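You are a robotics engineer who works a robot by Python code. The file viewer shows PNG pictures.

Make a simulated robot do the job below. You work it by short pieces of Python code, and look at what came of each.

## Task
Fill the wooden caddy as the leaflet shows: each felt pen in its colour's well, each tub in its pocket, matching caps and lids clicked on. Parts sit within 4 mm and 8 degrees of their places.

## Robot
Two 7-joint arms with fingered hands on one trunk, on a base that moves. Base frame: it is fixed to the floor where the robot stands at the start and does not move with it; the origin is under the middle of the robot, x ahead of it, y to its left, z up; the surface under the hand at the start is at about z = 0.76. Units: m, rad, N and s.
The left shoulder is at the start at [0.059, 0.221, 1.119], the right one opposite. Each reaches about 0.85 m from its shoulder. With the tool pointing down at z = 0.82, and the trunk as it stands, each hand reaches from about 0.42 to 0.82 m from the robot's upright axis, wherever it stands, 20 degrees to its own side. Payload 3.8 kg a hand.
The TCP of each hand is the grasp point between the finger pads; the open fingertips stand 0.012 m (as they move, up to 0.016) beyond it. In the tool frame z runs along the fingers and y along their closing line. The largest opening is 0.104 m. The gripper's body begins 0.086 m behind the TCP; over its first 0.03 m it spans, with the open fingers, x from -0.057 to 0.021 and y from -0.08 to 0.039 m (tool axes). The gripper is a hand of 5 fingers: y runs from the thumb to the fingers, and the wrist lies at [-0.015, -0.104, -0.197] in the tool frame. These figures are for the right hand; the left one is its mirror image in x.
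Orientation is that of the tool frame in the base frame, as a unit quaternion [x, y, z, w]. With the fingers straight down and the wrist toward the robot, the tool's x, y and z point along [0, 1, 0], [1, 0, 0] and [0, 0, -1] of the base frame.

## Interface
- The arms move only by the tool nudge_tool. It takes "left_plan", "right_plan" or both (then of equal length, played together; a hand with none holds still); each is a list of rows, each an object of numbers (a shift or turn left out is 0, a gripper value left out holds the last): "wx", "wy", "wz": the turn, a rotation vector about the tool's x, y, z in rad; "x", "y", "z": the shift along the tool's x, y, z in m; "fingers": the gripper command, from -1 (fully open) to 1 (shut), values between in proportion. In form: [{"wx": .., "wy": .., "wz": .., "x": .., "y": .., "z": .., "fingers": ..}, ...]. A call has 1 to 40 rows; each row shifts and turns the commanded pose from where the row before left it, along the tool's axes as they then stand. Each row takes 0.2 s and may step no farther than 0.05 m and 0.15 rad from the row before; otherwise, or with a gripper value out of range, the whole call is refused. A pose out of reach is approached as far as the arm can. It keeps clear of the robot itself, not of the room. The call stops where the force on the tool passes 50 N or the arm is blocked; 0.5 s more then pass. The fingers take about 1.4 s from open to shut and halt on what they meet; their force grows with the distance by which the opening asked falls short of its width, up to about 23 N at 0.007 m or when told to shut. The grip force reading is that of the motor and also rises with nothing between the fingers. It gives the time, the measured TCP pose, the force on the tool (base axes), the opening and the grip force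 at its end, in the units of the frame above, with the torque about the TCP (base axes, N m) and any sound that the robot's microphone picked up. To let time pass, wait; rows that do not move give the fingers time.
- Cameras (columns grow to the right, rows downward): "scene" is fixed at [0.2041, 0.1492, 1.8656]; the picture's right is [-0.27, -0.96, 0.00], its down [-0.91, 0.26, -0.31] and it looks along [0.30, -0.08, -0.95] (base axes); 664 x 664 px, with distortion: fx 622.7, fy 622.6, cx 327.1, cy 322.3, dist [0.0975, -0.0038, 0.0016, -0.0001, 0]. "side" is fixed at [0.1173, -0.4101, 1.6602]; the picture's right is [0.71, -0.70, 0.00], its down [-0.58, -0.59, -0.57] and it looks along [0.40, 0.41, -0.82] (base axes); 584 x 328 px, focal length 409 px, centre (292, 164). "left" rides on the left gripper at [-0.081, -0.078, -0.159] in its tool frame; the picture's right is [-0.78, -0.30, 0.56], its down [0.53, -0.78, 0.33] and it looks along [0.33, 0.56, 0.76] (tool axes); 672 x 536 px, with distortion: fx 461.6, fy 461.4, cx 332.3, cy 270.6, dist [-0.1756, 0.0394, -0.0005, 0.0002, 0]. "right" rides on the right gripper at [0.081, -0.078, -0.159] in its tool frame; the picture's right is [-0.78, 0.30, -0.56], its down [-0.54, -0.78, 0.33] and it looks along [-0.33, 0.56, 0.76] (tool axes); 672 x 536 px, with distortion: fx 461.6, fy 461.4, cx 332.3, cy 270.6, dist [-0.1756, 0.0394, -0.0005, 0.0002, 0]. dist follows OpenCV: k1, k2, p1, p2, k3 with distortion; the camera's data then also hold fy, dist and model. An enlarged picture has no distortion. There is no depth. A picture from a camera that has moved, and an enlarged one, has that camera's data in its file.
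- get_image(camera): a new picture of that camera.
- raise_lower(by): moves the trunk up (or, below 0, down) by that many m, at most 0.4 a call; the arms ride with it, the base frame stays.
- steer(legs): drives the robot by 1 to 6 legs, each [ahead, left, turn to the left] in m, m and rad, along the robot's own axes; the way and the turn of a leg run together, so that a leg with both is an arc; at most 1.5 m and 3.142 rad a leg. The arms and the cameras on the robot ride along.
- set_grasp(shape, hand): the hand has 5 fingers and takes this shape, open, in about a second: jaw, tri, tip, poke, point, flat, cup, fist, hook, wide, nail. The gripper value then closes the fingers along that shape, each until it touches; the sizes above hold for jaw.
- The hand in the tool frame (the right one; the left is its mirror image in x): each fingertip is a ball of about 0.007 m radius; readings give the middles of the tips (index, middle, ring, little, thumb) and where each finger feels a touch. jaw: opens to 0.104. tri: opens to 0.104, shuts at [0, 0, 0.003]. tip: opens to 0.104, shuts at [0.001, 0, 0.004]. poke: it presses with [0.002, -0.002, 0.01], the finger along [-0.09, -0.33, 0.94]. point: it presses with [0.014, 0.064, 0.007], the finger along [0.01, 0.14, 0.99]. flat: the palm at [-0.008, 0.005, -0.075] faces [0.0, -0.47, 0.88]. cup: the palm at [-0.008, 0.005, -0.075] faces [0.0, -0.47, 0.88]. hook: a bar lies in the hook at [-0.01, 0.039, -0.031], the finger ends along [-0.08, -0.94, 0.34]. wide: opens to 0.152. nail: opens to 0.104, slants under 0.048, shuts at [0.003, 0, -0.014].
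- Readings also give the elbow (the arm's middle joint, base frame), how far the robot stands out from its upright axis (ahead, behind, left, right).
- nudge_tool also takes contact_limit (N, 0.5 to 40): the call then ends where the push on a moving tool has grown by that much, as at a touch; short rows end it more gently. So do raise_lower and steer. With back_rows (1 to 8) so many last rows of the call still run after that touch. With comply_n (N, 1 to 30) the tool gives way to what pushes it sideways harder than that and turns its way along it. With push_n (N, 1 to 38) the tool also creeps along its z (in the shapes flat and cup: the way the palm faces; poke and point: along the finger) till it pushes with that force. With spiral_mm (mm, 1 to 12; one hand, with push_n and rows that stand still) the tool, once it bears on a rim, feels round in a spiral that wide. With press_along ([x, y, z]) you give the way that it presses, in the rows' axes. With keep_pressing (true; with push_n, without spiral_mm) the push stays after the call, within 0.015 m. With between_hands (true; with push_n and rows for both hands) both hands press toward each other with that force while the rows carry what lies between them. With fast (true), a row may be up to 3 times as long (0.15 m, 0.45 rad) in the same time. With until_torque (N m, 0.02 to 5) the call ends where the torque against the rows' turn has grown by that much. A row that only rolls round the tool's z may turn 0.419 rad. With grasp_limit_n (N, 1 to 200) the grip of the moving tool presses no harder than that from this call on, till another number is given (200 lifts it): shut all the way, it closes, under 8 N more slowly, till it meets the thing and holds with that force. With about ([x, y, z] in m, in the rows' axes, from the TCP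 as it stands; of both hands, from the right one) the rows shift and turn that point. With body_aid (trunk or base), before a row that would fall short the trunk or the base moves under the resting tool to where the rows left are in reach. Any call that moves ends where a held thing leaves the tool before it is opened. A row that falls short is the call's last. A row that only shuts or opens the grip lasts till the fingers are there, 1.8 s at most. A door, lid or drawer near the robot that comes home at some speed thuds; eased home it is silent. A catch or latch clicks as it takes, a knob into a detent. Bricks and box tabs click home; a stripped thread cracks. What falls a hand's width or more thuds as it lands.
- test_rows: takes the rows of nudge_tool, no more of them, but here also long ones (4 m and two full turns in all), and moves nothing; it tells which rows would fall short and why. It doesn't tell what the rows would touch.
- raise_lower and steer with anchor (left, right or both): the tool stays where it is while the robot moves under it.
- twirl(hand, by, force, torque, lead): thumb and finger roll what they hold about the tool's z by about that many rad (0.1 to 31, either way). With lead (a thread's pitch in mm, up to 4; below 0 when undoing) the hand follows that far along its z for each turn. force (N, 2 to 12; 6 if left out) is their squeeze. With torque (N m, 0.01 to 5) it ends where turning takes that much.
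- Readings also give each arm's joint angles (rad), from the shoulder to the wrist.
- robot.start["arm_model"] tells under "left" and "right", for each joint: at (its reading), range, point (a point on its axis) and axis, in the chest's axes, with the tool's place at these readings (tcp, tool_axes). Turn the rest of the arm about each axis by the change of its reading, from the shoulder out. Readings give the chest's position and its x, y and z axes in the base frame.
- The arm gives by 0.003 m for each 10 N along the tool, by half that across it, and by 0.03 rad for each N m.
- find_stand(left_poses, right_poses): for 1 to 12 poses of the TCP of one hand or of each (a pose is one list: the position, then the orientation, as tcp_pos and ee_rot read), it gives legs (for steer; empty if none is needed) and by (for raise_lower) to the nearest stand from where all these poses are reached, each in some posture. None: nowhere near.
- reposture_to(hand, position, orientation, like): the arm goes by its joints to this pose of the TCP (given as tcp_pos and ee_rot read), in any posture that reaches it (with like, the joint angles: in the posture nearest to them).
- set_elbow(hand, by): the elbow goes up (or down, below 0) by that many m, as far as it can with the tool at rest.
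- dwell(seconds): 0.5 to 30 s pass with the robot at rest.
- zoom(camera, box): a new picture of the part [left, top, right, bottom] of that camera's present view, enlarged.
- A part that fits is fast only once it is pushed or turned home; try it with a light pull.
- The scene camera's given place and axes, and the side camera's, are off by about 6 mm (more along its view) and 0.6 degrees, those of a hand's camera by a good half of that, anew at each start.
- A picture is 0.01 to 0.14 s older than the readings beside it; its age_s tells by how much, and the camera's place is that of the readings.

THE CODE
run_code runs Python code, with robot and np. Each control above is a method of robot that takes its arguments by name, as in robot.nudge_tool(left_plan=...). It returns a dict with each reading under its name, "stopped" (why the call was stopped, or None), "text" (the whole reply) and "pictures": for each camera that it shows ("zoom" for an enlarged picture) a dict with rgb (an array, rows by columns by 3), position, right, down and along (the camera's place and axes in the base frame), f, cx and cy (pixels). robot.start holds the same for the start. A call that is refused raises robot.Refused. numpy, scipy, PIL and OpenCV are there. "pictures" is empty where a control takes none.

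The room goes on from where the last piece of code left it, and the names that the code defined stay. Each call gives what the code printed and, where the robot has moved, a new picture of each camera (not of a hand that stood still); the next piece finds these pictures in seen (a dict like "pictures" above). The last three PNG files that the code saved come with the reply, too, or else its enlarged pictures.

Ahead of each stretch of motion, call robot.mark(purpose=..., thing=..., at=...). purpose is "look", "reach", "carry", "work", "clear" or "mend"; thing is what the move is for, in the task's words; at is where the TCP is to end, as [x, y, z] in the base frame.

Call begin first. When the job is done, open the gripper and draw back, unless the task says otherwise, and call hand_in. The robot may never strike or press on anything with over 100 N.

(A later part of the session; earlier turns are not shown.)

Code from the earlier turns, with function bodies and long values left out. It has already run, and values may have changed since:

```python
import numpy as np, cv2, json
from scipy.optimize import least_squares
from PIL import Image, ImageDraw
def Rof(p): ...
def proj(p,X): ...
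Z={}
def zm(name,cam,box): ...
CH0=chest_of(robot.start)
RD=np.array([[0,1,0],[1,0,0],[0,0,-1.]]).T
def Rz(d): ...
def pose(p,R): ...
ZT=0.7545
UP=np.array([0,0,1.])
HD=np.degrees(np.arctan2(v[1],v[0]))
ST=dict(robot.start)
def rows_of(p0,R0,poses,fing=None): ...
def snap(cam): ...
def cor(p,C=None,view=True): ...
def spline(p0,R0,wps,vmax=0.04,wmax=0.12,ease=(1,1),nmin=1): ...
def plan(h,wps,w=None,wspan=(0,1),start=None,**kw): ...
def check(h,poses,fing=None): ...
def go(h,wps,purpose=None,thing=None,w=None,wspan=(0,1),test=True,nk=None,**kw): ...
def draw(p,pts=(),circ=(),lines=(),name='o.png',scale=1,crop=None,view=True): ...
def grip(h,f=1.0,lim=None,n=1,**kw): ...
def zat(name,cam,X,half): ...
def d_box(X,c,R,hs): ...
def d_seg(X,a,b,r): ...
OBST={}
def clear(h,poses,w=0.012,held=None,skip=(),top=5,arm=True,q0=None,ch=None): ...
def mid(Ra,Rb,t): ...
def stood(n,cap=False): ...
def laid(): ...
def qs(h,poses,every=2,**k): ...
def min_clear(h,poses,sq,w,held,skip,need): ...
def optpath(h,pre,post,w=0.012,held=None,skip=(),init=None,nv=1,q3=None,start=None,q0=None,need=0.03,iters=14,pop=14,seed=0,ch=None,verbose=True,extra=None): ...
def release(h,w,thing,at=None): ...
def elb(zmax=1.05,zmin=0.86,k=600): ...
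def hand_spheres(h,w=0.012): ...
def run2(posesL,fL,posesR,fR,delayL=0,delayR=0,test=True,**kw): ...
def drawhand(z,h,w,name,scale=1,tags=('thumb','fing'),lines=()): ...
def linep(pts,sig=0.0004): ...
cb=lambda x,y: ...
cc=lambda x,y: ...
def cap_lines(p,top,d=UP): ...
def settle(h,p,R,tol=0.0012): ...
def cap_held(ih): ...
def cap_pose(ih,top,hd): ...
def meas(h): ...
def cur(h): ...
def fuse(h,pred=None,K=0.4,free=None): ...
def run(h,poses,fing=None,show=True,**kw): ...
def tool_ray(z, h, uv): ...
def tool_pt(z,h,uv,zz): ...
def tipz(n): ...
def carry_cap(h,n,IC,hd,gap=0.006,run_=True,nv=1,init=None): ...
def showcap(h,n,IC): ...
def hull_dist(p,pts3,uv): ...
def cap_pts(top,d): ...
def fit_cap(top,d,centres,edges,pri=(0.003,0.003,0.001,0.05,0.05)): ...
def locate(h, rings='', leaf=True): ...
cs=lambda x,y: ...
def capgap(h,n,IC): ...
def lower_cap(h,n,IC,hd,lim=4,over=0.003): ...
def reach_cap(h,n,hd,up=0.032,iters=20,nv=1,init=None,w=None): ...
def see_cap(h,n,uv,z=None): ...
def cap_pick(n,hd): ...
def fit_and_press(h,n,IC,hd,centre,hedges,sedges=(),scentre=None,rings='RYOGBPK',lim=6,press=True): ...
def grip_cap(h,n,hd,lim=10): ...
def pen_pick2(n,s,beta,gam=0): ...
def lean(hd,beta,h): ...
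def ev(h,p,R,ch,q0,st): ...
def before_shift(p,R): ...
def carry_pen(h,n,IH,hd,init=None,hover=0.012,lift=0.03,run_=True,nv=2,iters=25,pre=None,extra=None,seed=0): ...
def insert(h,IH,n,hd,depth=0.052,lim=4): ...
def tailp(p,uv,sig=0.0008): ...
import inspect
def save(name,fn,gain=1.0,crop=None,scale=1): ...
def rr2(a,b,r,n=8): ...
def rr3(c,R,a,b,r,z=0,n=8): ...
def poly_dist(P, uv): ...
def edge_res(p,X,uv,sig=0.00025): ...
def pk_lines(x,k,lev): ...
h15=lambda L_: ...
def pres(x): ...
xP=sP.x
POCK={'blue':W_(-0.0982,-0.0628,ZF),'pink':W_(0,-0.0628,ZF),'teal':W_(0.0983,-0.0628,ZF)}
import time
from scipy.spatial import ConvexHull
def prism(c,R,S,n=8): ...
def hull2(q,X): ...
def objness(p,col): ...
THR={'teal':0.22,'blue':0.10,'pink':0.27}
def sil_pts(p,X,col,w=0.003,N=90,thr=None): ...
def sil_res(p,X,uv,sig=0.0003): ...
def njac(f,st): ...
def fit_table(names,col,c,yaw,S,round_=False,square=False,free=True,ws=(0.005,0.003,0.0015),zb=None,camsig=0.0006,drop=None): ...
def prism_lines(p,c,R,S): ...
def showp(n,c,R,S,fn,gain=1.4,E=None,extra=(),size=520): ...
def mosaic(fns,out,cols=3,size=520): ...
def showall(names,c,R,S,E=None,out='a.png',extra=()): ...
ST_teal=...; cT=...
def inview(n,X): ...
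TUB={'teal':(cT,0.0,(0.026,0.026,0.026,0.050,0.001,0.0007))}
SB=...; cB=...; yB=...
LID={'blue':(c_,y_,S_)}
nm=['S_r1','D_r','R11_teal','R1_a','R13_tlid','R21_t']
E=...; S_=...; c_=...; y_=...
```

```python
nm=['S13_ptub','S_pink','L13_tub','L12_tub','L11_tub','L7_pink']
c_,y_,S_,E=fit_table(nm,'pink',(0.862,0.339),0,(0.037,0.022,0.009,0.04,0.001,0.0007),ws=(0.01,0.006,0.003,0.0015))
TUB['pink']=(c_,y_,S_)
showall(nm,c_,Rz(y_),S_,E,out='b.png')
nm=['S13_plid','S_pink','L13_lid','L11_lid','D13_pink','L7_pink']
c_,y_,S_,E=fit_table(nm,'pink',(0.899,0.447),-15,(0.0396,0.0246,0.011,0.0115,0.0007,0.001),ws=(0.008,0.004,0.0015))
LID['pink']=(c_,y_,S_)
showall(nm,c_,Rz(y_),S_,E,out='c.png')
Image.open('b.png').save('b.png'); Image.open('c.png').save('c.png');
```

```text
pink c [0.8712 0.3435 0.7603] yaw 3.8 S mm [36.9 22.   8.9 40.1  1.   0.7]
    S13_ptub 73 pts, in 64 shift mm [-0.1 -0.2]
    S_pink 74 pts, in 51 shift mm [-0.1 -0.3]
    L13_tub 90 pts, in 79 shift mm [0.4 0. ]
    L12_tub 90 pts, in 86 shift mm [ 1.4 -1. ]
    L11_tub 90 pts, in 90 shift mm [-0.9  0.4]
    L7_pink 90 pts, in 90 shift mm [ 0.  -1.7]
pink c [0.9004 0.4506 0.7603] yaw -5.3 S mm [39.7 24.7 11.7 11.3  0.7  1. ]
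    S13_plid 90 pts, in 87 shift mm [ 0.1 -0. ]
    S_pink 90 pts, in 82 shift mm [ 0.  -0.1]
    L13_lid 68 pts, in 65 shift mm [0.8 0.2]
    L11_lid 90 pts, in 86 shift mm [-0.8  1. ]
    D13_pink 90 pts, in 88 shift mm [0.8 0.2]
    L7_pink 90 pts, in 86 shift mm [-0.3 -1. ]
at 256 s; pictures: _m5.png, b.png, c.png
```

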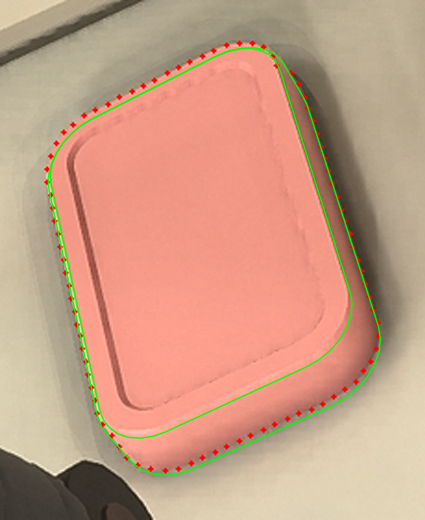

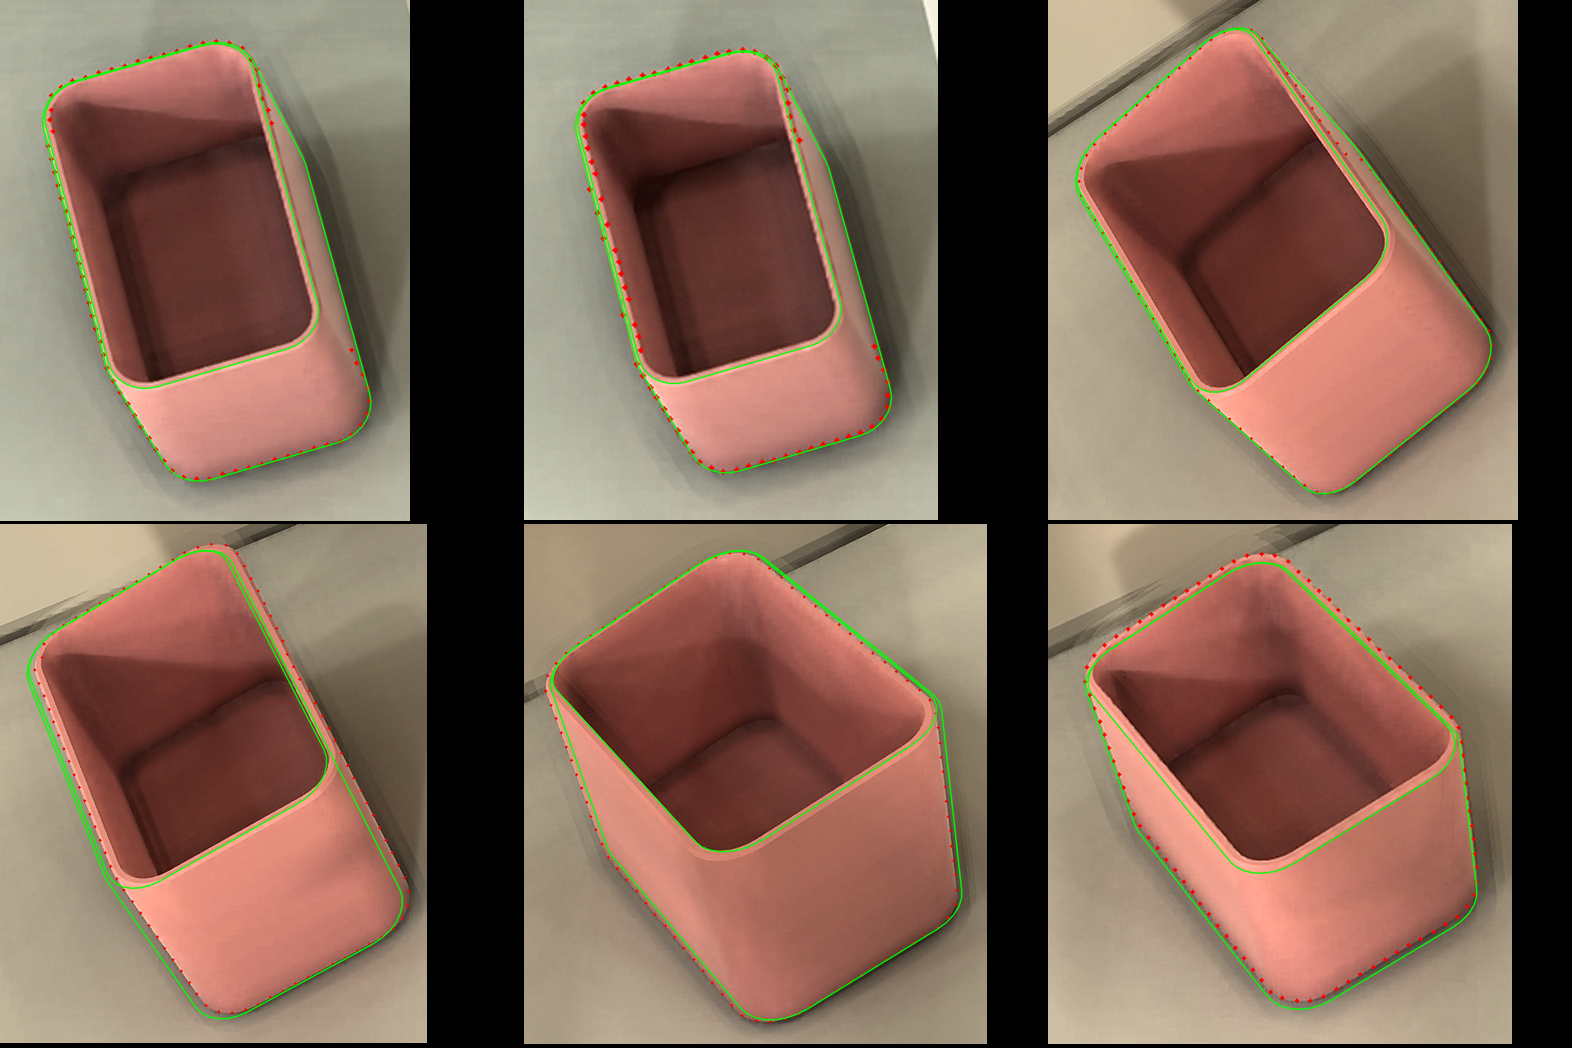

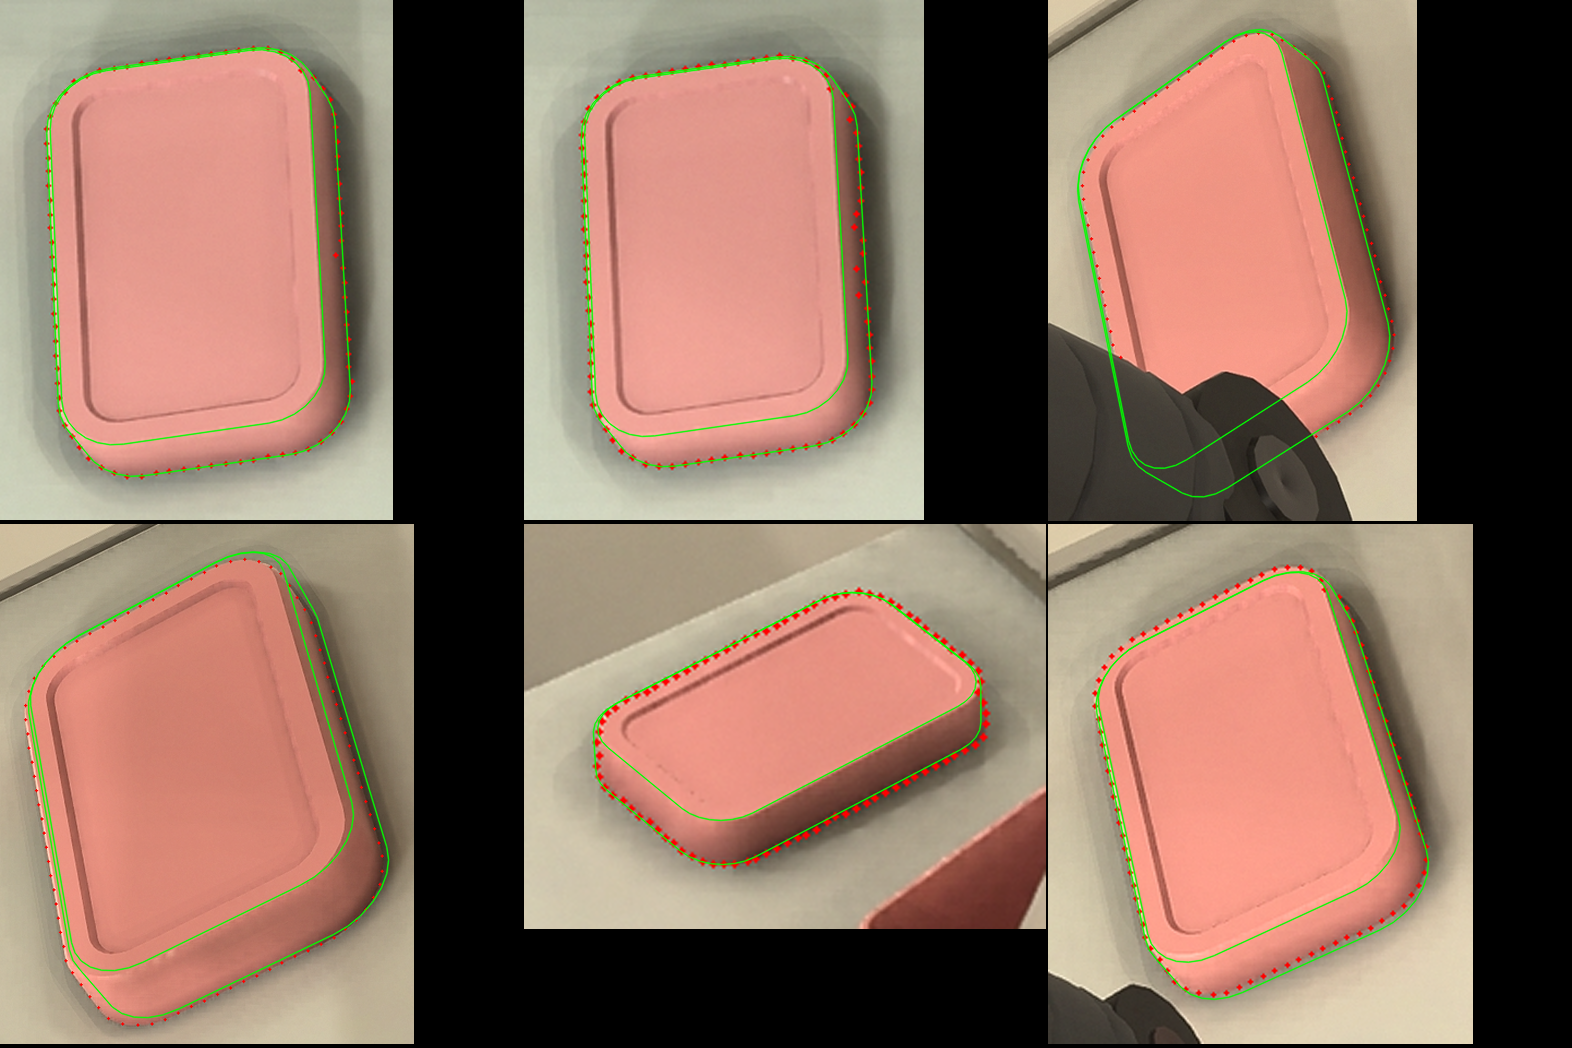

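```python
TUB['pink']=(TUB['pink'][0],3.8,(0.037,0.022,0.009,0.040,0.001,0.0007))
LID['pink']=(LID['pink'][0],-5.3,(0.0397,0.0247,0.0117,0.0114,0.0007,0.001)); LID['blue']=(LID['blue'][0],-18.4,(0.0277,0.0277,0.0117,0.0114,0.0007,0.001)); LID['teal']=(LID['teal'][0],0.0,(0.0287,0.0287,0.0287,0.0114,0.0007,0.001))
def setob(name,c,yaw,S): OBST[name]=('box',np.array(c)+[0,0,S[3]/2],Rz(yaw),np.array([S[0],S[1],S[3]/2])) if S[2]<min(S[:2]) else ('cyl',np.array(c),S[0],S[3])
_dseg=d_seg
def d_any(X,o):
    if o[0]=='box': return d_box(X,*o[1:])
    if o[0]=='seg': return _dseg(X,*o[1:])
    c,r,h=o[1:]; q=np.c_[np.hypot(X[:,0]-c[0],X[:,1]-c[1])-r,np.abs(X[:,2]-c[2]-h/2)-h/2]; return np.linalg.norm(np.maximum(q,0),axis=1)+np.minimum(q.max(1),0)
for fn in (clear,min_clear):
    src=inspect.getsource(fn).replace("(d_box if o[0]=='box' else d_seg)(X,*o[1:])","d_any(X,o)"); exec(src)
for n in TUB: setob(n+'tub',*TUB[n]); setob(n+'lid',*LID[n])
stood('K',True)
print(ST['text'][-500:])
```

```text
t joints allow a turn about the tool's z of: [2.793, -2.967]
trunk travel left (down, up): [-0.199, 0.258]
robot x, y, heading: [0.0439, 0.0045, -0.146]
stands out: [0.579, 0.366, 0.509, 0.421]
chest position: [0.0619, 0.0001, 1.1239]
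chest axes: [[0.9731, -0.1514, -0.1737], [0.1537, 0.9881, 0.0], [0.1717, -0.0267, 0.9848]]
heard: snap
stopped in row 14 (right hand): the force on the tool changed by as much as was asked; the commanded pose now lies on the row's line, as far along as the tool got
at 256 s; pictures: none, as the robot has not moved
```

```python
def gpose(h,c,hd,beta,off,zc):
    R=lean(hd,beta,h); xi=(Rz(hd)@RD)[:,0]*(1 if h=='right' else -1)
    return np.array(c)+UP*zc-R[:,2]*0.004+xi*off,R
HR,HL=HD+90,HD-90
def placed(n,lid=False):
    S=TUB[n][2]; return POCK[n]+([0,0,S[3]-0.009] if lid else 0)
sv=dict(OBST)
for n in TUB: setob(n+'tub',POCK[n],HD+90,TUB[n][2])
for n,h,hds,zc in (('teal','right',(20,45,60),0.038),('blue','right',(HR,),0.033),('pink','left',(HL,),0.034)):
    for hd in hds:
        for beta,off in ((0,0),(0,0.005),(5,0.003),(5,0.005),(10,0),(10,0.004)):
            if n=='teal' and off: continue
            print(n,'hd %.0f'%hd,beta,off,end=' tub'); clear(h,[gpose(h,POCK[n],hd,beta,off,zc)],w=2*TUB[n][2][0]+0.008,skip=(n+'tub',),arm=False,top=3)
            print(n,'hd %.0f'%hd,beta,off,end=' lid'); clear(h,[gpose(h,placed(n,True),hd,beta,off,0.0096+0.009*np.sin(np.radians(beta)))],w=2*LID[n][2][0]+0.008,skip=(n+'tub',),arm=False,top=3)
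OBST.clear(); OBST.update(sv)
```

```text
teal hd 20 0 0 tub   clear mm: ['block-fing -2 @0', 'penK-curl -2 @0', 'penK-palm 0 @0']
teal hd 20 0 0 lid   clear mm: ['block-fing -4 @0', 'penK-curl -0 @0', 'penK-palm 5 @0']
teal hd 20 10 0 tub   clear mm: ['block-fing -2 @0', 'penP-fing 9 @0', 'penK-curl 10 @0']
teal hd 20 10 0 lid   clear mm: ['block-fing -1 @0', 'penP-fing 7 @0', 'penK-curl 11 @0']
teal hd 45 0 0 tub   clear mm: ['penP-curl 1 @0', 'penK-palm 2 @0', 'penP-palm 3 @0']
teal hd 45 0 0 lid   clear mm: ['penP-curl 2 @0', 'block-fing 4 @0', 'penK-curl 6 @0']
teal hd 45 10 0 tub   clear mm: ['penP-curl 5 @0', 'block-fing 5 @0', 'penP-palm 10 @0']
teal hd 45 10 0 lid   clear mm: ['block-fing 5 @0', 'penP-curl 8 @0', 'penK-curl 15 @0']
teal hd 60 0 0 tub   clear mm: ['penP-curl -7 @0', 'penP-palm -5 @0', 'penK-curl 8 @0']
teal hd 60 0 0 lid   clear mm: ['penP-curl -5 @0', 'penP-palm 1 @0', 'penK-curl 8 @0']
teal hd 60 10 0 tub   clear mm: ['penP-curl 7 @0', 'penP-palm 10 @0', 'deck-fing 11 @0']
teal hd 60 10 0 lid   clear mm: ['penP-curl 7 @0', 'block-fing 13 @0', 'pinktub-fing 15 @0']
blue hd 81 0 0 tub   clear mm: ['penR-palm -2 @0', 'penR-curl -1 @0', 'penO-curl 3 @0']
blue hd 81 0 0 lid   clear mm: ['penR-curl -1 @0', 'penR-palm -0 @0', 'penO-curl 3 @0']
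blue hd 81 0 0.005 tub   clear mm: ['penR-palm 3 @0', 'penR-curl 4 @0', 'deck-thumb 8 @0']
blue hd 81 0 0.005 lid   clear mm: ['penR-palm 4 @0', 'penR-curl 4 @0', 'penO-curl 8 @0']
blue hd 81 5 0.003 tub   clear mm: ['deck-fing 7 @0', 'deck-thumb 8 @0', 'penR-palm 9 @0']
blue hd 81 5 0.003 lid   clear mm: ['penR-curl 10 @0', 'penR-palm 11 @0', 'penO-curl 12 @0']
blue hd 81 5 0.005 tub   clear mm: ['deck-fing 7 @0', 'deck-thumb 8 @0', 'penR-palm 11 @0']
blue hd 81 5 0.005 lid   clear mm: ['penR-curl 12 @0', 'penR-palm 13 @0', 'penO-curl 13 @0']
blue hd 81 10 0 tub   clear mm: ['deck-fing 6 @0', 'deck-thumb 8 @0', 'penR-curl 12 @0']
blue hd 81 10 0 lid   clear mm: ['penR-curl 12 @0', 'penO-curl 14 @0', 'pinktub-thumb 15 @0']
blue hd 81 10 0.004 tub   clear mm: ['deck-fing 6 @0', 'deck-thumb 8 @0', 'pinktub-thumb 15 @0']
blue hd 81 10 0.004 lid   clear mm: ['pinktub-thumb 15 @0', 'penR-curl 16 @0', 'deck-fing 18 @0']
pink hd -99 0 0 tub   clear mm: ['penG-palm -0 @0', 'penG-curl 2 @0', 'penB-curl 4 @0']
pink hd -99 0 0 lid   clear mm: ['penG-curl 2 @0', 'penG-palm 3 @0', 'penB-curl 4 @0']
pink hd -99 0 0.005 tub   clear mm: ['penG-palm 4 @0', 'penG-curl 7 @0', 'penB-curl 8 @0']
pink hd -99 0 0.005 lid   clear mm: ['penG-curl 7 @0', 'penG-palm 7 @0', 'penB-curl 8 @0']
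pink hd -99 5 0.003 tub   clear mm: ['deck-fing 8 @0', 'deck-thumb 9 @0', 'penG-curl 10 @0']
pink hd -99 5 0.003 lid   clear mm: ['penG-curl 10 @0', 'penB-curl 13 @0', 'tealtub-fing 14 @0']
pink hd -99 5 0.005 tub   clear mm: ['deck-fing 8 @0', 'deck-thumb 9 @0', 'penG-curl 12 @0']
pink hd -99 5 0.005 lid   clear mm: ['penG-curl 12 @0', 'tealtub-fing 14 @0', 'bluetub-thumb 14 @0']
pink hd -99 10 0 tub   clear mm: ['deck-fing 7 @0', 'deck-thumb 9 @0', 'penG-curl 12 @0']
pink hd -99 10 0 lid   clear mm: ['penG-curl 12 @0', 'bluetub-thumb 14 @0', 'tealtub-fing 14 @0']
pink hd -99 10 0.004 tub   clear mm: ['deck-fing 7 @0', 'deck-thumb 9 @0', 'penG-curl 16 @0']
pink hd -99 10 0.004 lid   clear mm: ['tealtub-fing 14 @0', 'bluetub-thumb 14 @0', 'deck-fing 16 @0']
at 256 s; pictures: none, as the robot has not moved
```

```python
BE,OF=6,0.003; ZL=0.0096+0.009*np.sin(np.radians(BE))
G={}
G['tt']=('right',gpose('right',TUB['teal'][0],65,10,0,0.039),gpose('right',POCK['teal'],68,10,0,0.039))
G['bt']=('right',gpose('right',TUB['blue'][0],TUB['blue'][1]+90,BE,OF,0.034),gpose('right',POCK['blue'],HR,BE,OF,0.034))
G['bt2']=('right',gpose('right',TUB['blue'][0],TUB['blue'][1],BE,OF,0.034),gpose('right',POCK['blue'],HR,BE,OF,0.034))
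G['pt']=('left',gpose('left',TUB['pink'][0],TUB['pink'][1],BE,OF,0.034),gpose('left',POCK['pink'],HL,BE,OF,0.034))
G['pl']=('left',gpose('left',LID['pink'][0],LID['pink'][1],BE,OF,ZL),gpose('left',placed('pink',True),HL,BE,OF,ZL))
G['bl']=('right',gpose('right',LID['blue'][0],LID['blue'][1],BE,OF,ZL),gpose('right',placed('blue',True),HR,BE,OF,ZL))
G['bl2']=('right',gpose('right',LID['blue'][0],LID['blue'][1]+90,BE,OF,ZL),gpose('right',placed('blue',True),HR,BE,OF,ZL))
G['tl']=('right',gpose('right',LID['teal'][0],40,8,0,ZL),gpose('right',placed('teal',True),70,8,0,ZL))
for k in G:
    h,a_,b_=G[k]; print(k,'pick',end=''); clear(h,[a_],w=0.062 if h=='right' else 0.088,arm=False,top=4,skip=('table',{'t':'teal','b':'blue','p':'pink'}[k[0]]+{'t':'tub','l':'lid'}[k[1]]))
def fs(keys):
    kw={}
    for k in keys:
        h,a_,b_=G[k]; kw.setdefault(h+'_poses',[]).extend([pose(*a_),pose(*b_)])
    r=robot.find_stand(**kw); print(keys,r['text'].split('\n')[:3])
for keys in (['tt'],['bt'],['bt2'],['bl'],['bl2'],['tl'],['pt'],['pl'],['pt','pl'],['pt','pl','tl'],['pt','pl','bl','tl'],['pt','pl','bl2','tl'],['tt','bt','pt','pl','bl','tl']): fs(keys)
```

```text
tt pick   clear mm: ['deck-fing 14 @0', 'block-fing 17 @0', 'penK-fing 35 @0', 'penK-curl 41 @0']
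bt pick   clear mm: ['teallid-fing 53 @0', 'teallid-curl 88 @0', 'tealtub-fing 89 @0', 'tealtub-palm 119 @0']
bt2 pick   clear mm: ['teallid-fing 71 @0', 'teallid-thumb 105 @0', 'tealtub-thumb 113 @0', 'teallid-curl 118 @0']
pt pick   clear mm: ['leaflet-cam 23 @0', 'leaflet-palm 24 @0', 'leaflet-flange 30 @0', 'leaflet-camarm 36 @0']
pl pick   clear mm: ['leaflet-cam 55 @0', 'pinktub-fing 62 @0', 'leaflet-camarm 69 @0', 'pinktub-thumb 71 @0']
bl pick   clear mm: ['leaflet-cam 35 @0', 'leaflet-camarm 47 @0', 'leaflet-palm 50 @0', 'leaflet-flange 56 @0']
bl2 pick   clear mm: ['leaflet-fing 53 @0', 'leaflet-palm 56 @0', 'leaflet-curl 73 @0', 'bluetub-cam 129 @0']
tl pick   clear mm: ['bluetub-thumb 53 @0', 'tealtub-thumb 54 @0', 'leaflet-fing 55 @0', 'block-fing 66 @0']
['tt'] ['legs: []', 'by: 0.0']
['bt'] ['legs: []', 'by: -0.1']
['bt2'] ['legs: []', 'by: -0.1']
['bl'] ['legs: [[0.0, 0.0, 0.262]]', 'by: -0.1']
['bl2'] ['legs: [[0.15, 0.15, 0.0]]', 'by: -0.1']
['tl'] ['legs: []', 'by: 0.0']
['pt'] ['legs: [[0.075, 0.15, 0.0]]', 'by: -0.1']
['pl'] ['legs: [[0.15, 0.225, 0.0]]', 'by: -0.1']
['pt', 'pl'] ['legs: [[0.15, 0.225, 0.0]]', 'by: -0.1']
['pt', 'pl', 'tl'] ['legs: [[0.075, 0.225, 0.0], [0.0, 0.0, -0.262]]', 'by: -0.1']
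['pt', 'pl', 'bl', 'tl'] ['legs: [[0.075, 0.075, 0.0]]', 'by: -0.1']
['pt', 'pl', 'bl2', 'tl'] ['legs: [[0.075, 0.075, 0.0]]', 'by: -0.1']
['tt', 'bt', 'pt', 'pl', 'bl', 'tl'] ['legs: [[0.075, 0.225, 0.0], [0.0, 0.0, -0.262]]', 'by: -0.1']
at 256 s; pictures: scene, side
```

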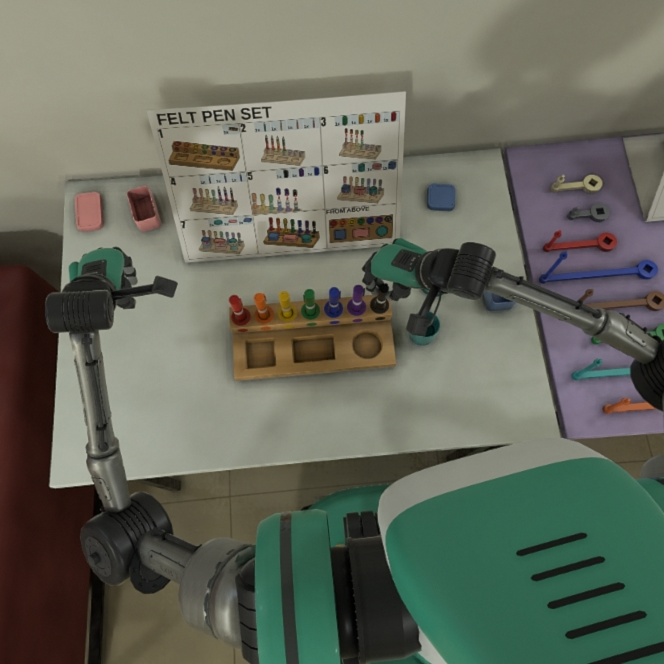

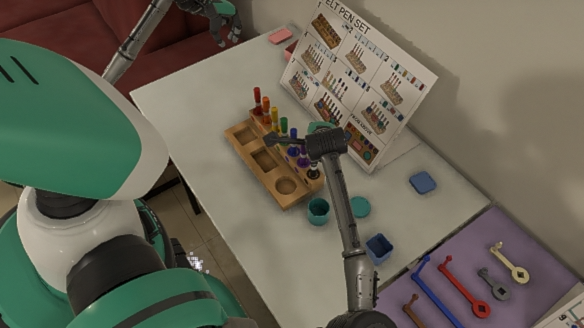

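```python
p0,R0=cur('right')
def up_(P,dz): return (P[0]+[0,0,dz],P[1])
for k in ('tt','bt','bt2'):
    h,a_,b_=G[k]
    ps,_=plan(h,[(p0+[0,0,0.04],R0),up_(a_,0.1),a_,up_(a_,0.1),up_(b_,0.08),b_],vmax=0.05,wmax=0.15,ease=(0,0)); 
    rows=rows_of(p0,R0,ps,None); print(k,len(rows),robot.test_rows(right_plan=rows[:40])['text'].split('\n')[0]); qs(h,ps,6)
print(CH0)
```

```text
tt 12 every row is in reach
     0 [ 1.32  0.54 -1.08  1.87  1.1  -1.26  0.31] el [ 0.29 -0.39  1.02] e 0.0000
     6 [ 1.14  0.83 -1.13  2.05  1.18 -1.06 -0.24] el [ 0.22 -0.45  1.  ] e 0.0000
     11 [ 1.16  0.52 -1.28  1.92  0.97 -1.06 -0.09] el [ 0.27 -0.38  0.98] e 0.0000
bt 21 every row is in reach
     0 [ 1.32  0.55 -1.08  1.86  1.11 -1.25  0.3 ] el [ 0.29 -0.39  1.02] e 0.0000
     6 [ 1.08  0.98 -0.93  1.66  1.74 -1.25 -1.12] el [ 0.18 -0.47  1.02] e 0.0000
     12 [ 1.25  0.72 -1.03  1.81  1.55 -1.26 -0.66] el [ 0.25 -0.43  1.02] e 0.0000
     18 [ 1.4  -0.08 -1.27  1.34  1.22 -1.14 -0.28] el [ 0.35 -0.22  1.03] e 0.0000
     20 [ 1.29 -0.13 -1.36  1.21  1.16 -1.   -0.34] el [ 0.33 -0.2   1.  ] e 0.0000
bt2 23 every row is in reach
     0 [ 1.32  0.55 -1.08  1.88  1.07 -1.27  0.37] el [ 0.29 -0.39  1.02] e 0.0000
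     6 [ 1.19  0.99 -1.06  2.11  0.74 -1.47  0.97] el [ 0.19 -0.48  1.03] e 0.0000
     12 [ 1.25  0.81 -1.11  2.12  0.77 -1.46  0.81] el [ 0.24 -0.45  1.02] e 0.0000
     18 [ 1.37  0.21 -1.26  1.7   1.02 -1.21  0.16] el [ 0.33 -0.3   1.02] e 0.0000
     22 [ 1.29 -0.13 -1.37  1.21  1.16 -1.   -0.34] el [ 0.33 -0.2   1.  ] e 0.0000
(array([0.0199, 0.0001, 1.1267]), array([[ 0.9851,  0.    ,  0.1722],
       [ 0.    ,  1.    ,  0.    ],
       [-0.1722,  0.    ,  0.9851]]))
at 256 s; pictures: scene, side
```

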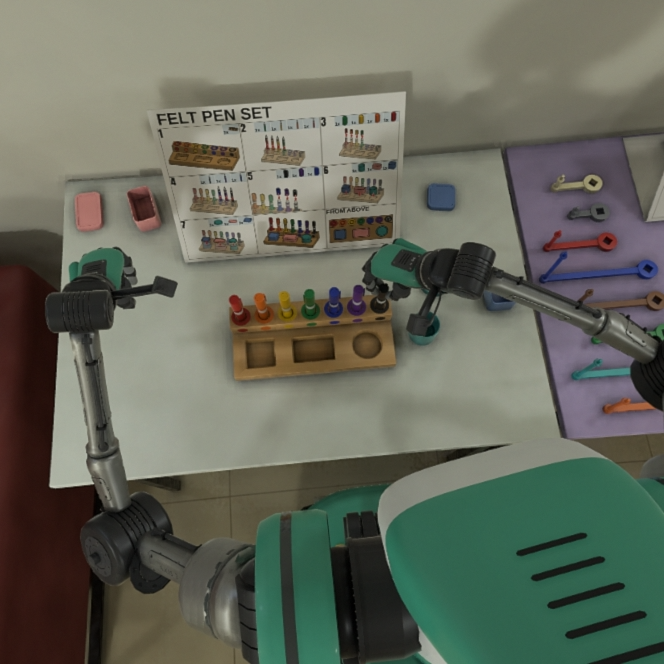

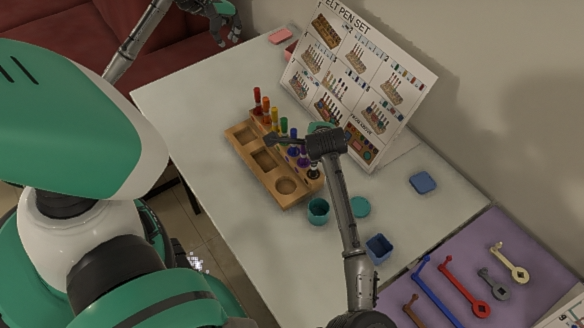

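```python
def est_pic(p,h,name=None):
    pm,Rm=meas(h); pe,Re=cur(h); dR=Re@Rm.T; q={k:x for k,x in p.items()}
    q['position']=pe+dR@(np.array(p['position'])-pm)+1e-3*0; 
    for k in ('right','down','along'): q[k]=dR@np.array(p[k])
    q['position']=q['position']+np.array([1,1,1])*0.0
    q['est']=True
    if name: Z[name]=q
    return q
_cor=cor
def cor(p,C=None,view=True): return _cor(p,C,view and not p.get('est',False))
def zobj(name,cam,c,R,S,pad=1.35):
    p=snap(cam); P=proj(cor(p,view=False),prism(c,R,S)); lo,hi=P.min(0),P.max(0); H_,W__=p['rgb'].shape[:2]
    half=max(max(hi-lo)/2*pad,{'scene':56,'side':49}.get(cam,56)); m=(lo+hi)/2; hy=half*H_/W__ if cam=='side' else half
    z=zm(name,cam,[max(m[0]-half,0),max(m[1]-hy,0),min(m[0]+half,W__),min(m[1]+hy,H_)])
    return est_pic(z,cam,name) if cam in('left','right') else z
def see_obj(h,col,T,rnd=False,fn='a.png',name='ho',zb=None):
    c,yaw,S=T; zobj(name,h,c,Rz(yaw),S)
    c2,y2,_,E=fit_table([name],col,c,yaw,S,round_=rnd,free=False,ws=(0.004,0.002,0.0015),camsig=1e-5,zb=c[2] if zb is None else zb)
    print('   seen off by mm',((c2-c)*1000).round(1),'deg %.1f'%(y2-yaw)); showp(name,c2,Rz(y2),S,fn,E=E[0]); return c2,(yaw if rnd else y2)
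def reach_obj(h,P,w,thing,hover,up=0.032,nv=1,init=None,iters=20,wspan=(0.25,0.7),extra=None,skip=(),run_=True,post0=0.035,w0=None):
    p0,R0=cur(h)
    wps=optpath(h,[(p0+[0,0,up],R0)] if up else [],[up_(P,hover+post0),up_(P,hover)],w=w,nv=nv,iters=iters,extra=extra or elb(1.06,0.86),init=init,need=0.025)
    poses,fi=plan(h,wps,w,wspan); ok=check(h,poses+[P]); w0=w0 or ST[h+'_width']; k=int(len(poses)*wspan[0])
    c=min(clear(h,poses[:k+1],w=w0,top=3),clear(h,poses[k:],w=w,top=4)); clear(h,[P],w=w,skip=skip,top=4); qs(h,poses,5)
    if run_ and ok and c>0.002: go(h,wps,'reach',thing,test=False,w=w,wspan=wspan); return True
    return False
release('right',0.032,'black cap')
PK=gpose('right',TUB['teal'][0],66,10,0,0.039)
if reach_obj('right',PK,0.068,'teal tub',0.030,wspan=(0.35,0.8),post0=0.03):
    c2,y2=see_obj('right','teal',TUB['teal'],True)
```

```text
opened 0.0324 None None
   cost 11.0 via [[0.523, -0.088, 0.948]]
10 rows; every row is in reach | model: err 0.0000 margin 0.46 min elbow z 0.989 min wrist z 1.000 q end [ 1.06  0.82 -1.16  2.    1.13 -0.98 -0.3 ]
   clear mm: ['penP-fing 4 @0', 'penK-fing 6 @0', 'penK-thumb 8 @0']
   clear mm: ['tealtub-fing 15 @5', 'tealtub-thumb 15 @5', 'block-fing 17 @5', 'penK-fing 24 @1']
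   clear mm: ['tealtub-fing 6 @0', 'tealtub-thumb 7 @0', 'deck-fing 11 @0', 'block-fing 14 @0']
     0 [ 1.28  0.54 -1.11  1.86  1.04 -1.21  0.34] el [ 0.29 -0.39  1.01] e 0.0000
     5 [ 1.22  0.8  -1.06  2.06  1.26 -1.16 -0.18] el [ 0.23 -0.44  1.02] e 0.0000
     8 [ 1.11  0.83 -1.13  2.03  1.17 -1.04 -0.28] el [ 0.22 -0.45  1.  ] e 0.0000
t 259.6 stop None right p [0.4933, -0.1129, 0.8293] F [0.2, 0.4, 0.3] T [-0.04, -0.07, -0.01] w 0.0666 g 0.1 q [1.1, 0.834, -1.131, 2.039, 1.169, -1.033, -0.278] el [0.2161, -0.45, 0.9966]
   > right joints allow a turn about the tool's z of: [1.745, -2.967]
   est-aim mm [-0.3  0.7 -2.2] deg [ 0.12  0.18 -0.06]
teal c [ 0.4975 -0.1152  0.7603] yaw -2.2 S mm [26.6 26.6 26.6 50.   1.   0.7]
    ho 90 pts, in 84 shift mm [ 0. -0.]
   seen off by mm [ 2.9 -0.8  0. ] deg -2.2
at 260 s; pictures: scene, right, side, a.png
```

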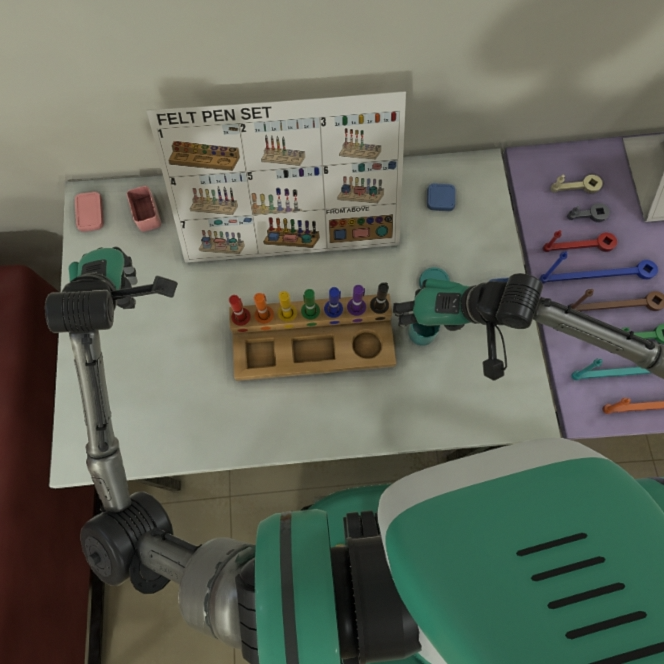

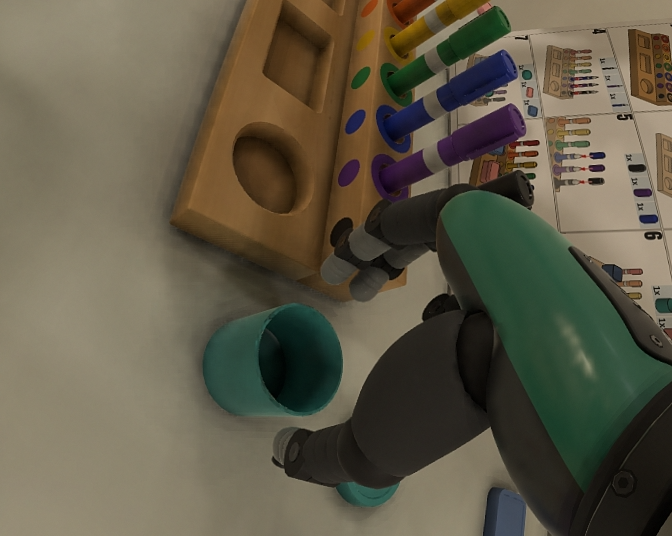

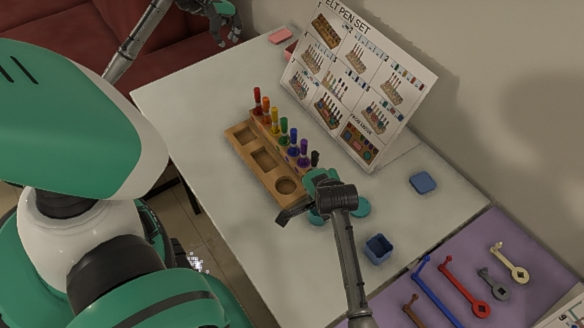

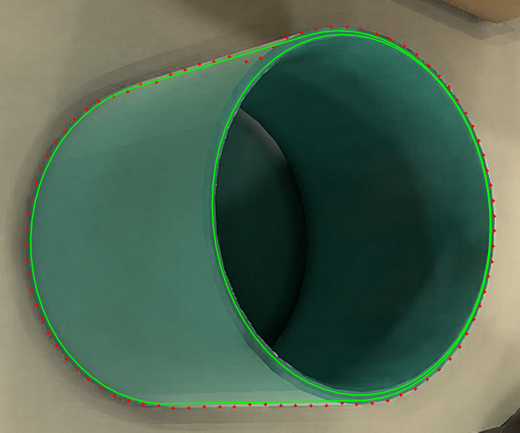

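```python
def rob(r): return np.sign(r)*np.sqrt(np.log1p(r*r))
src=inspect.getsource(fit_table).replace("[sil_res(Z[n],Xof(x,i),E[i]) for i,n in enumerate(names)]+","[rob(sil_res(Z[n],Xof(x,i),E[i])) for i,n in enumerate(names)]+").replace("loss='cauchy',","")
exec(src)
locate('right','YGBP')
c2,y2=see_obj('right','teal',TUB['teal'],True)
print(cur('right')[0]-up_(PK,0.03)[0])
z=Z['ho']; _=fit_table(['ho'],'teal',c2,0,TUB['teal'][2],round_=True,free=True,ws=(0.002,0.0015),camsig=1e-5)
zz=est_pic(zm('hp','right',[215,105,335,225]),'right'); draw(zz,lines=[pk_lines(xP,2,l) for l in 'of'],name='b.png')
```

```text
left [ 2.4 -1.5 -6.3] [ 0.08 -0.17  0.21] +- [0.4 0.4 0.5]
right [ 1.9 -1.3 -2.7] [-0.39 -0.49  0.2 ] +- [0.4 0.4 0.5]
n 499 median mm 0.08 bad [('tG', 'side', 1.8), ('lB', 'right', 1.7), ('tP', 'scene', 1.3), ('tY', 'left', 1.5), ('lT', 'right', 1.9), ('L32', 'right', 1.9)] tool []
view corr max mm 1.1
table z 0.7603 well top 0.8172 HD -9.45
   located with 12 leaf pts ['B'] rings; TCP-reading mm [-0.   0.4 -0.8]
teal c [ 0.4951 -0.1147  0.7603] yaw 0.5 S mm [26.  26.  26.  50.   1.   0.7]
    ho 90 pts, in 86 shift mm [ 0. -0.]
   seen off by mm [ 0.6 -0.3  0. ] deg 0.5
[-0.0006  0.0016 -0.0048]
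teal c [ 0.495  -0.1147  0.7603] yaw 1.9 S mm [26.  26.  26.  50.3  1.   0.7]
    ho 90 pts, in 87 shift mm [0. 0.]
at 260 s; pictures: a.png, b.png
```

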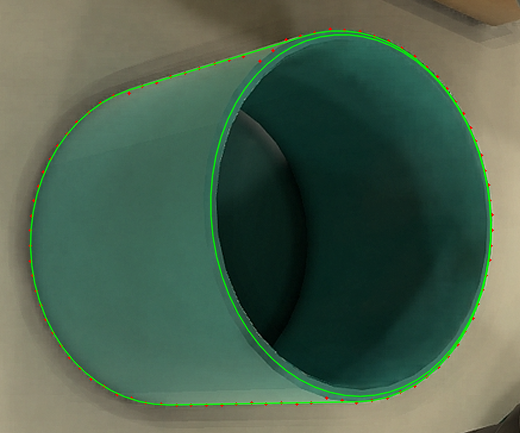

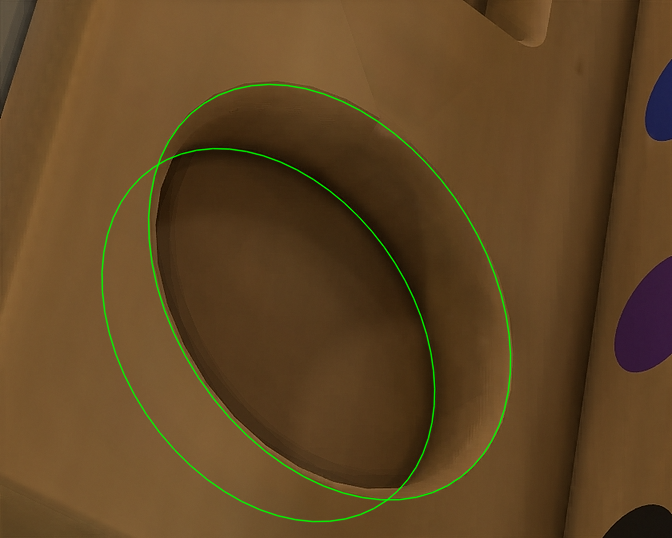

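```python
def obj_in(h,c,Ro,P=None):
    p,R=P or cur(h); return R.T@(np.array(c)-p),R.T@Ro
def obj_out(h,IO,P=None):
    p,R=P or cur(h); return p+R@IO[0],R@IO[1]
def held_sph(IO,S):
    a,b,r,hh=S[:4]; X=np.concatenate([rr3(IO[0],IO[1],a-0.002,b-0.002,max(r-0.002,0.001),z,n=5)[:-1] for z in (0.002,hh-0.002)]+[IO[0]+np.array([[0,b-.002,.002],[0,-b+.002,.002],[a-.002,0,.002],[-a+.002,0,.002]])@IO[1].T]); return X,np.full(len(X),0.002)
def grip_obj(h,P,T,thing,lim=10,touch=False):
    robot.mark(purpose='reach',thing=thing,at=[round(float(x),4) for x in P[0]])
    ps,_=spline(*cur(h),[P],vmax=0.012); run(h,ps)
    IO=obj_in(h,T[0],Rz(T[1])); r=grip(h,1.0,lim=lim); return IO,r
TUB['teal']=(0.5*(c2+TUB['teal'][0]),0.0,TUB['teal'][2])
PK=gpose('right',TUB['teal'][0],66,10,0,0.039)
IO,r=grip_obj('right',PK,TUB['teal'],'teal tub'); print(IO[0])
```

```text
t 261.0 stop None right p [0.4933, -0.117, 0.8051] F [0.5, 0.7, -0.2] T [0.0, 0.0, -0.03] w 0.0666 g 0.0 q [1.056, 0.834, -1.154, 2.012, 1.127, -0.981, -0.302] el [0.2085, -0.4484, 0.9897]
   > right joints allow a turn about the tool's z of: [1.92, -3.142]
   est-aim mm [-0.4 -1.2  0.8] deg [ 0.01 -0.05 -0.11]
t 262.7 stop None right p [0.4935, -0.1169, 0.8053] F [0.0, -0.1, 0.2] T [-0.08, 0.01, 0.04] w 0.0449 g 9.7 q [1.056, 0.834, -1.152, 2.012, 1.127, -0.981, -0.302] el [0.2085, -0.4484, 0.9897]
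   > left_mean force: [-0.02, -0.28, 0.11]
   > right_mean force: [-0.1, 0.0, 0.07]
   > right_touch: [[0.0059, 0.024, 0.0041], [-0.0069, 0.0243, 0.0035], -, -, [-0.0017, -0.0259, 0.0023]]
   > right joints allow a turn about the tool's z of: [1.92, -3.142]
   tips [[0.0093, 0.0289, 0.0041], [-0.0087, 0.0293, 0.0044], [-0.0252, -0.0073, -0.0604], [-0.0362, -0.0068, -0.0656], [0.0, -0.0319, 0.0035]]
[0.0071 0.0012 0.0432]
at 263 s; pictures: scene, right, side
```

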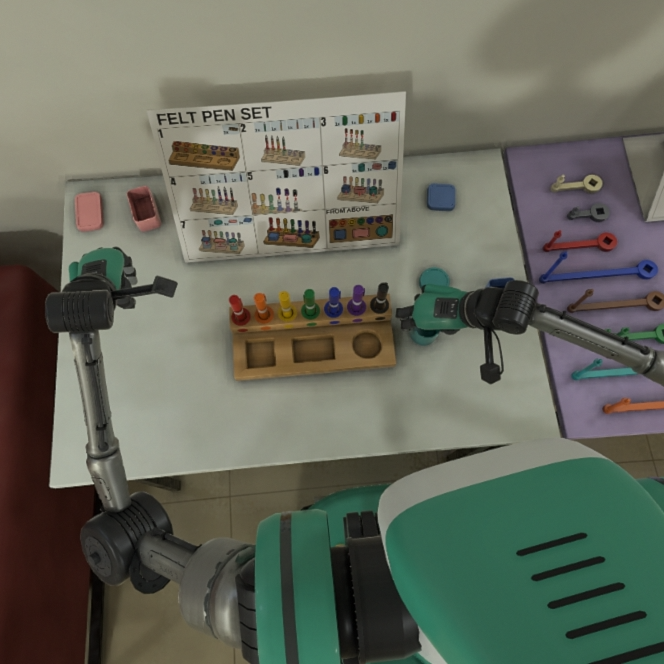

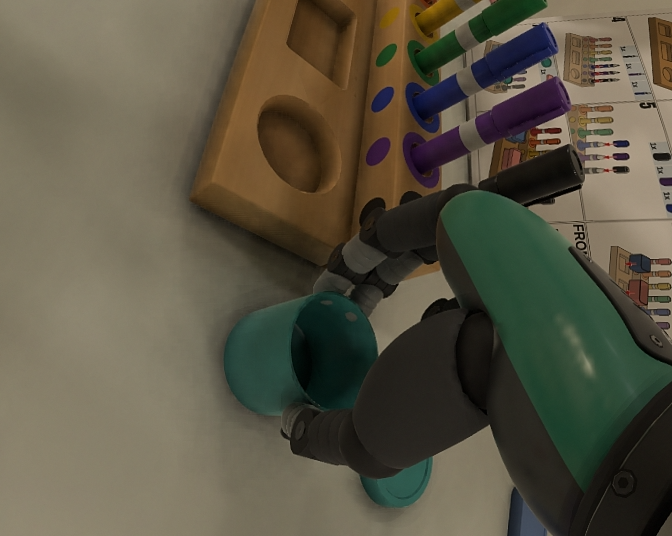

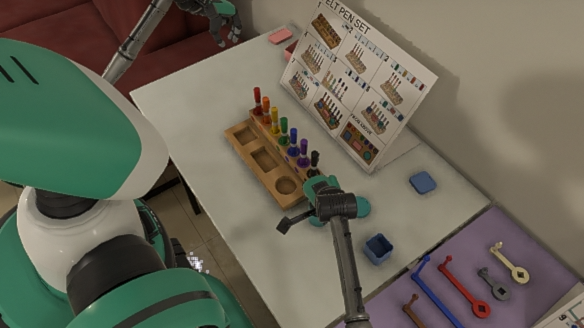

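```python
c2,_=see_obj('right','teal',TUB['teal'],True); IO=obj_in('right',c2,Rz(0)); print(IO[0])
def set_pose(IO,c,yaw):
    R=Rz(yaw)@IO[1].T; return np.array(c)-R@IO[0],R
def carry_obj(h,IO,S,c,yaw,thing,ob,lift,gap,via=None,nv=1,need=0.012,post=0.008,iters=20,extra=None,run_=True,w=None):
    p0,R0=cur(h); OBST.pop(ob,None); P=set_pose(IO,np.array(c)+[0,0,gap],yaw); w=w or 2*S[0]; hs=held_sph(IO,S)
    wps=optpath(h,[(p0+[0,0,lift],R0)],[up_(P,post),P],w=w,held=hs,nv=nv,iters=iters,extra=extra or elb(1.08,0.86),need=need,init=via or [((p0+[0,0,lift]+P[0])/2+[0,0,0.015],mid(R0,P[1],0.5))])
    poses,_=plan(h,wps); ok=check(h,poses+[up_(P,-gap)]); cl=clear(h,poses[2:],w=w,held=hs,top=6); qs(h,poses,5)
    if run_ and ok and cl>0.002: go(h,wps,'carry',thing,test=False); return True
    return False
S=TUB['teal'][2]
carry_obj('right',IO,S,POCK['teal'],0,'teal tub','tealtub',0.030,0.021)
```

```text
teal c [ 0.4939 -0.1146  0.7603] yaw 2.1 S mm [26.  26.  26.  50.   1.   0.7]
    ho 67 pts, in 60 shift mm [ 0. -0.]
   seen off by mm [-0.9 -0.1  0. ] deg 2.1
[0.0079 0.0008 0.043 ]
   cost 4.6 via [[0.481, -0.047, 0.844]]
7 rows; every row is in reach | model: err 0.0000 margin 0.44 min elbow z 0.969 min wrist z 1.012 q end [ 1.12  0.51 -1.24  1.94  0.92 -1.09 -0.05]
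   clear mm: ['deck-HELD 6 @3', 'penP-curl 7 @3', 'penK-curl 13 @1', 'block-HELD 17 @3', 'block-fing 20 @3', 'penP-palm 22 @3']
     0 [ 1.08  0.83 -1.14  2.02  1.14 -1.01 -0.29] el [ 0.21 -0.45  0.99] e 0.0000
     5 [ 1.16  0.51 -1.22  1.96  0.95 -1.13 -0.04] el [ 0.27 -0.38  0.98] e 0.0000
t 264.5 stop None right p [0.4918, -0.0062, 0.8392] F [-0.7, 0.2, -0.4] T [-0.01, 0.01, -0.01] w 0.0438 g 10.2 q [1.164, 0.52, -1.216, 1.967, 0.969, -1.14, -0.049] el [0.2758, -0.3763, 0.9792]
   > right_touch: [[0.0073, 0.024, 0.0037], [-0.008, 0.0238, 0.0037], -, -, [-0.0008, -0.0262, 0.0027]]
   > right joints allow a turn about the tool's z of: [1.571, -3.142]
   est-aim mm [ 0.  -0.2  1.8] deg [-0.16  0.01  0.32]
at 265 s; pictures: scene, right, side, a.png
```

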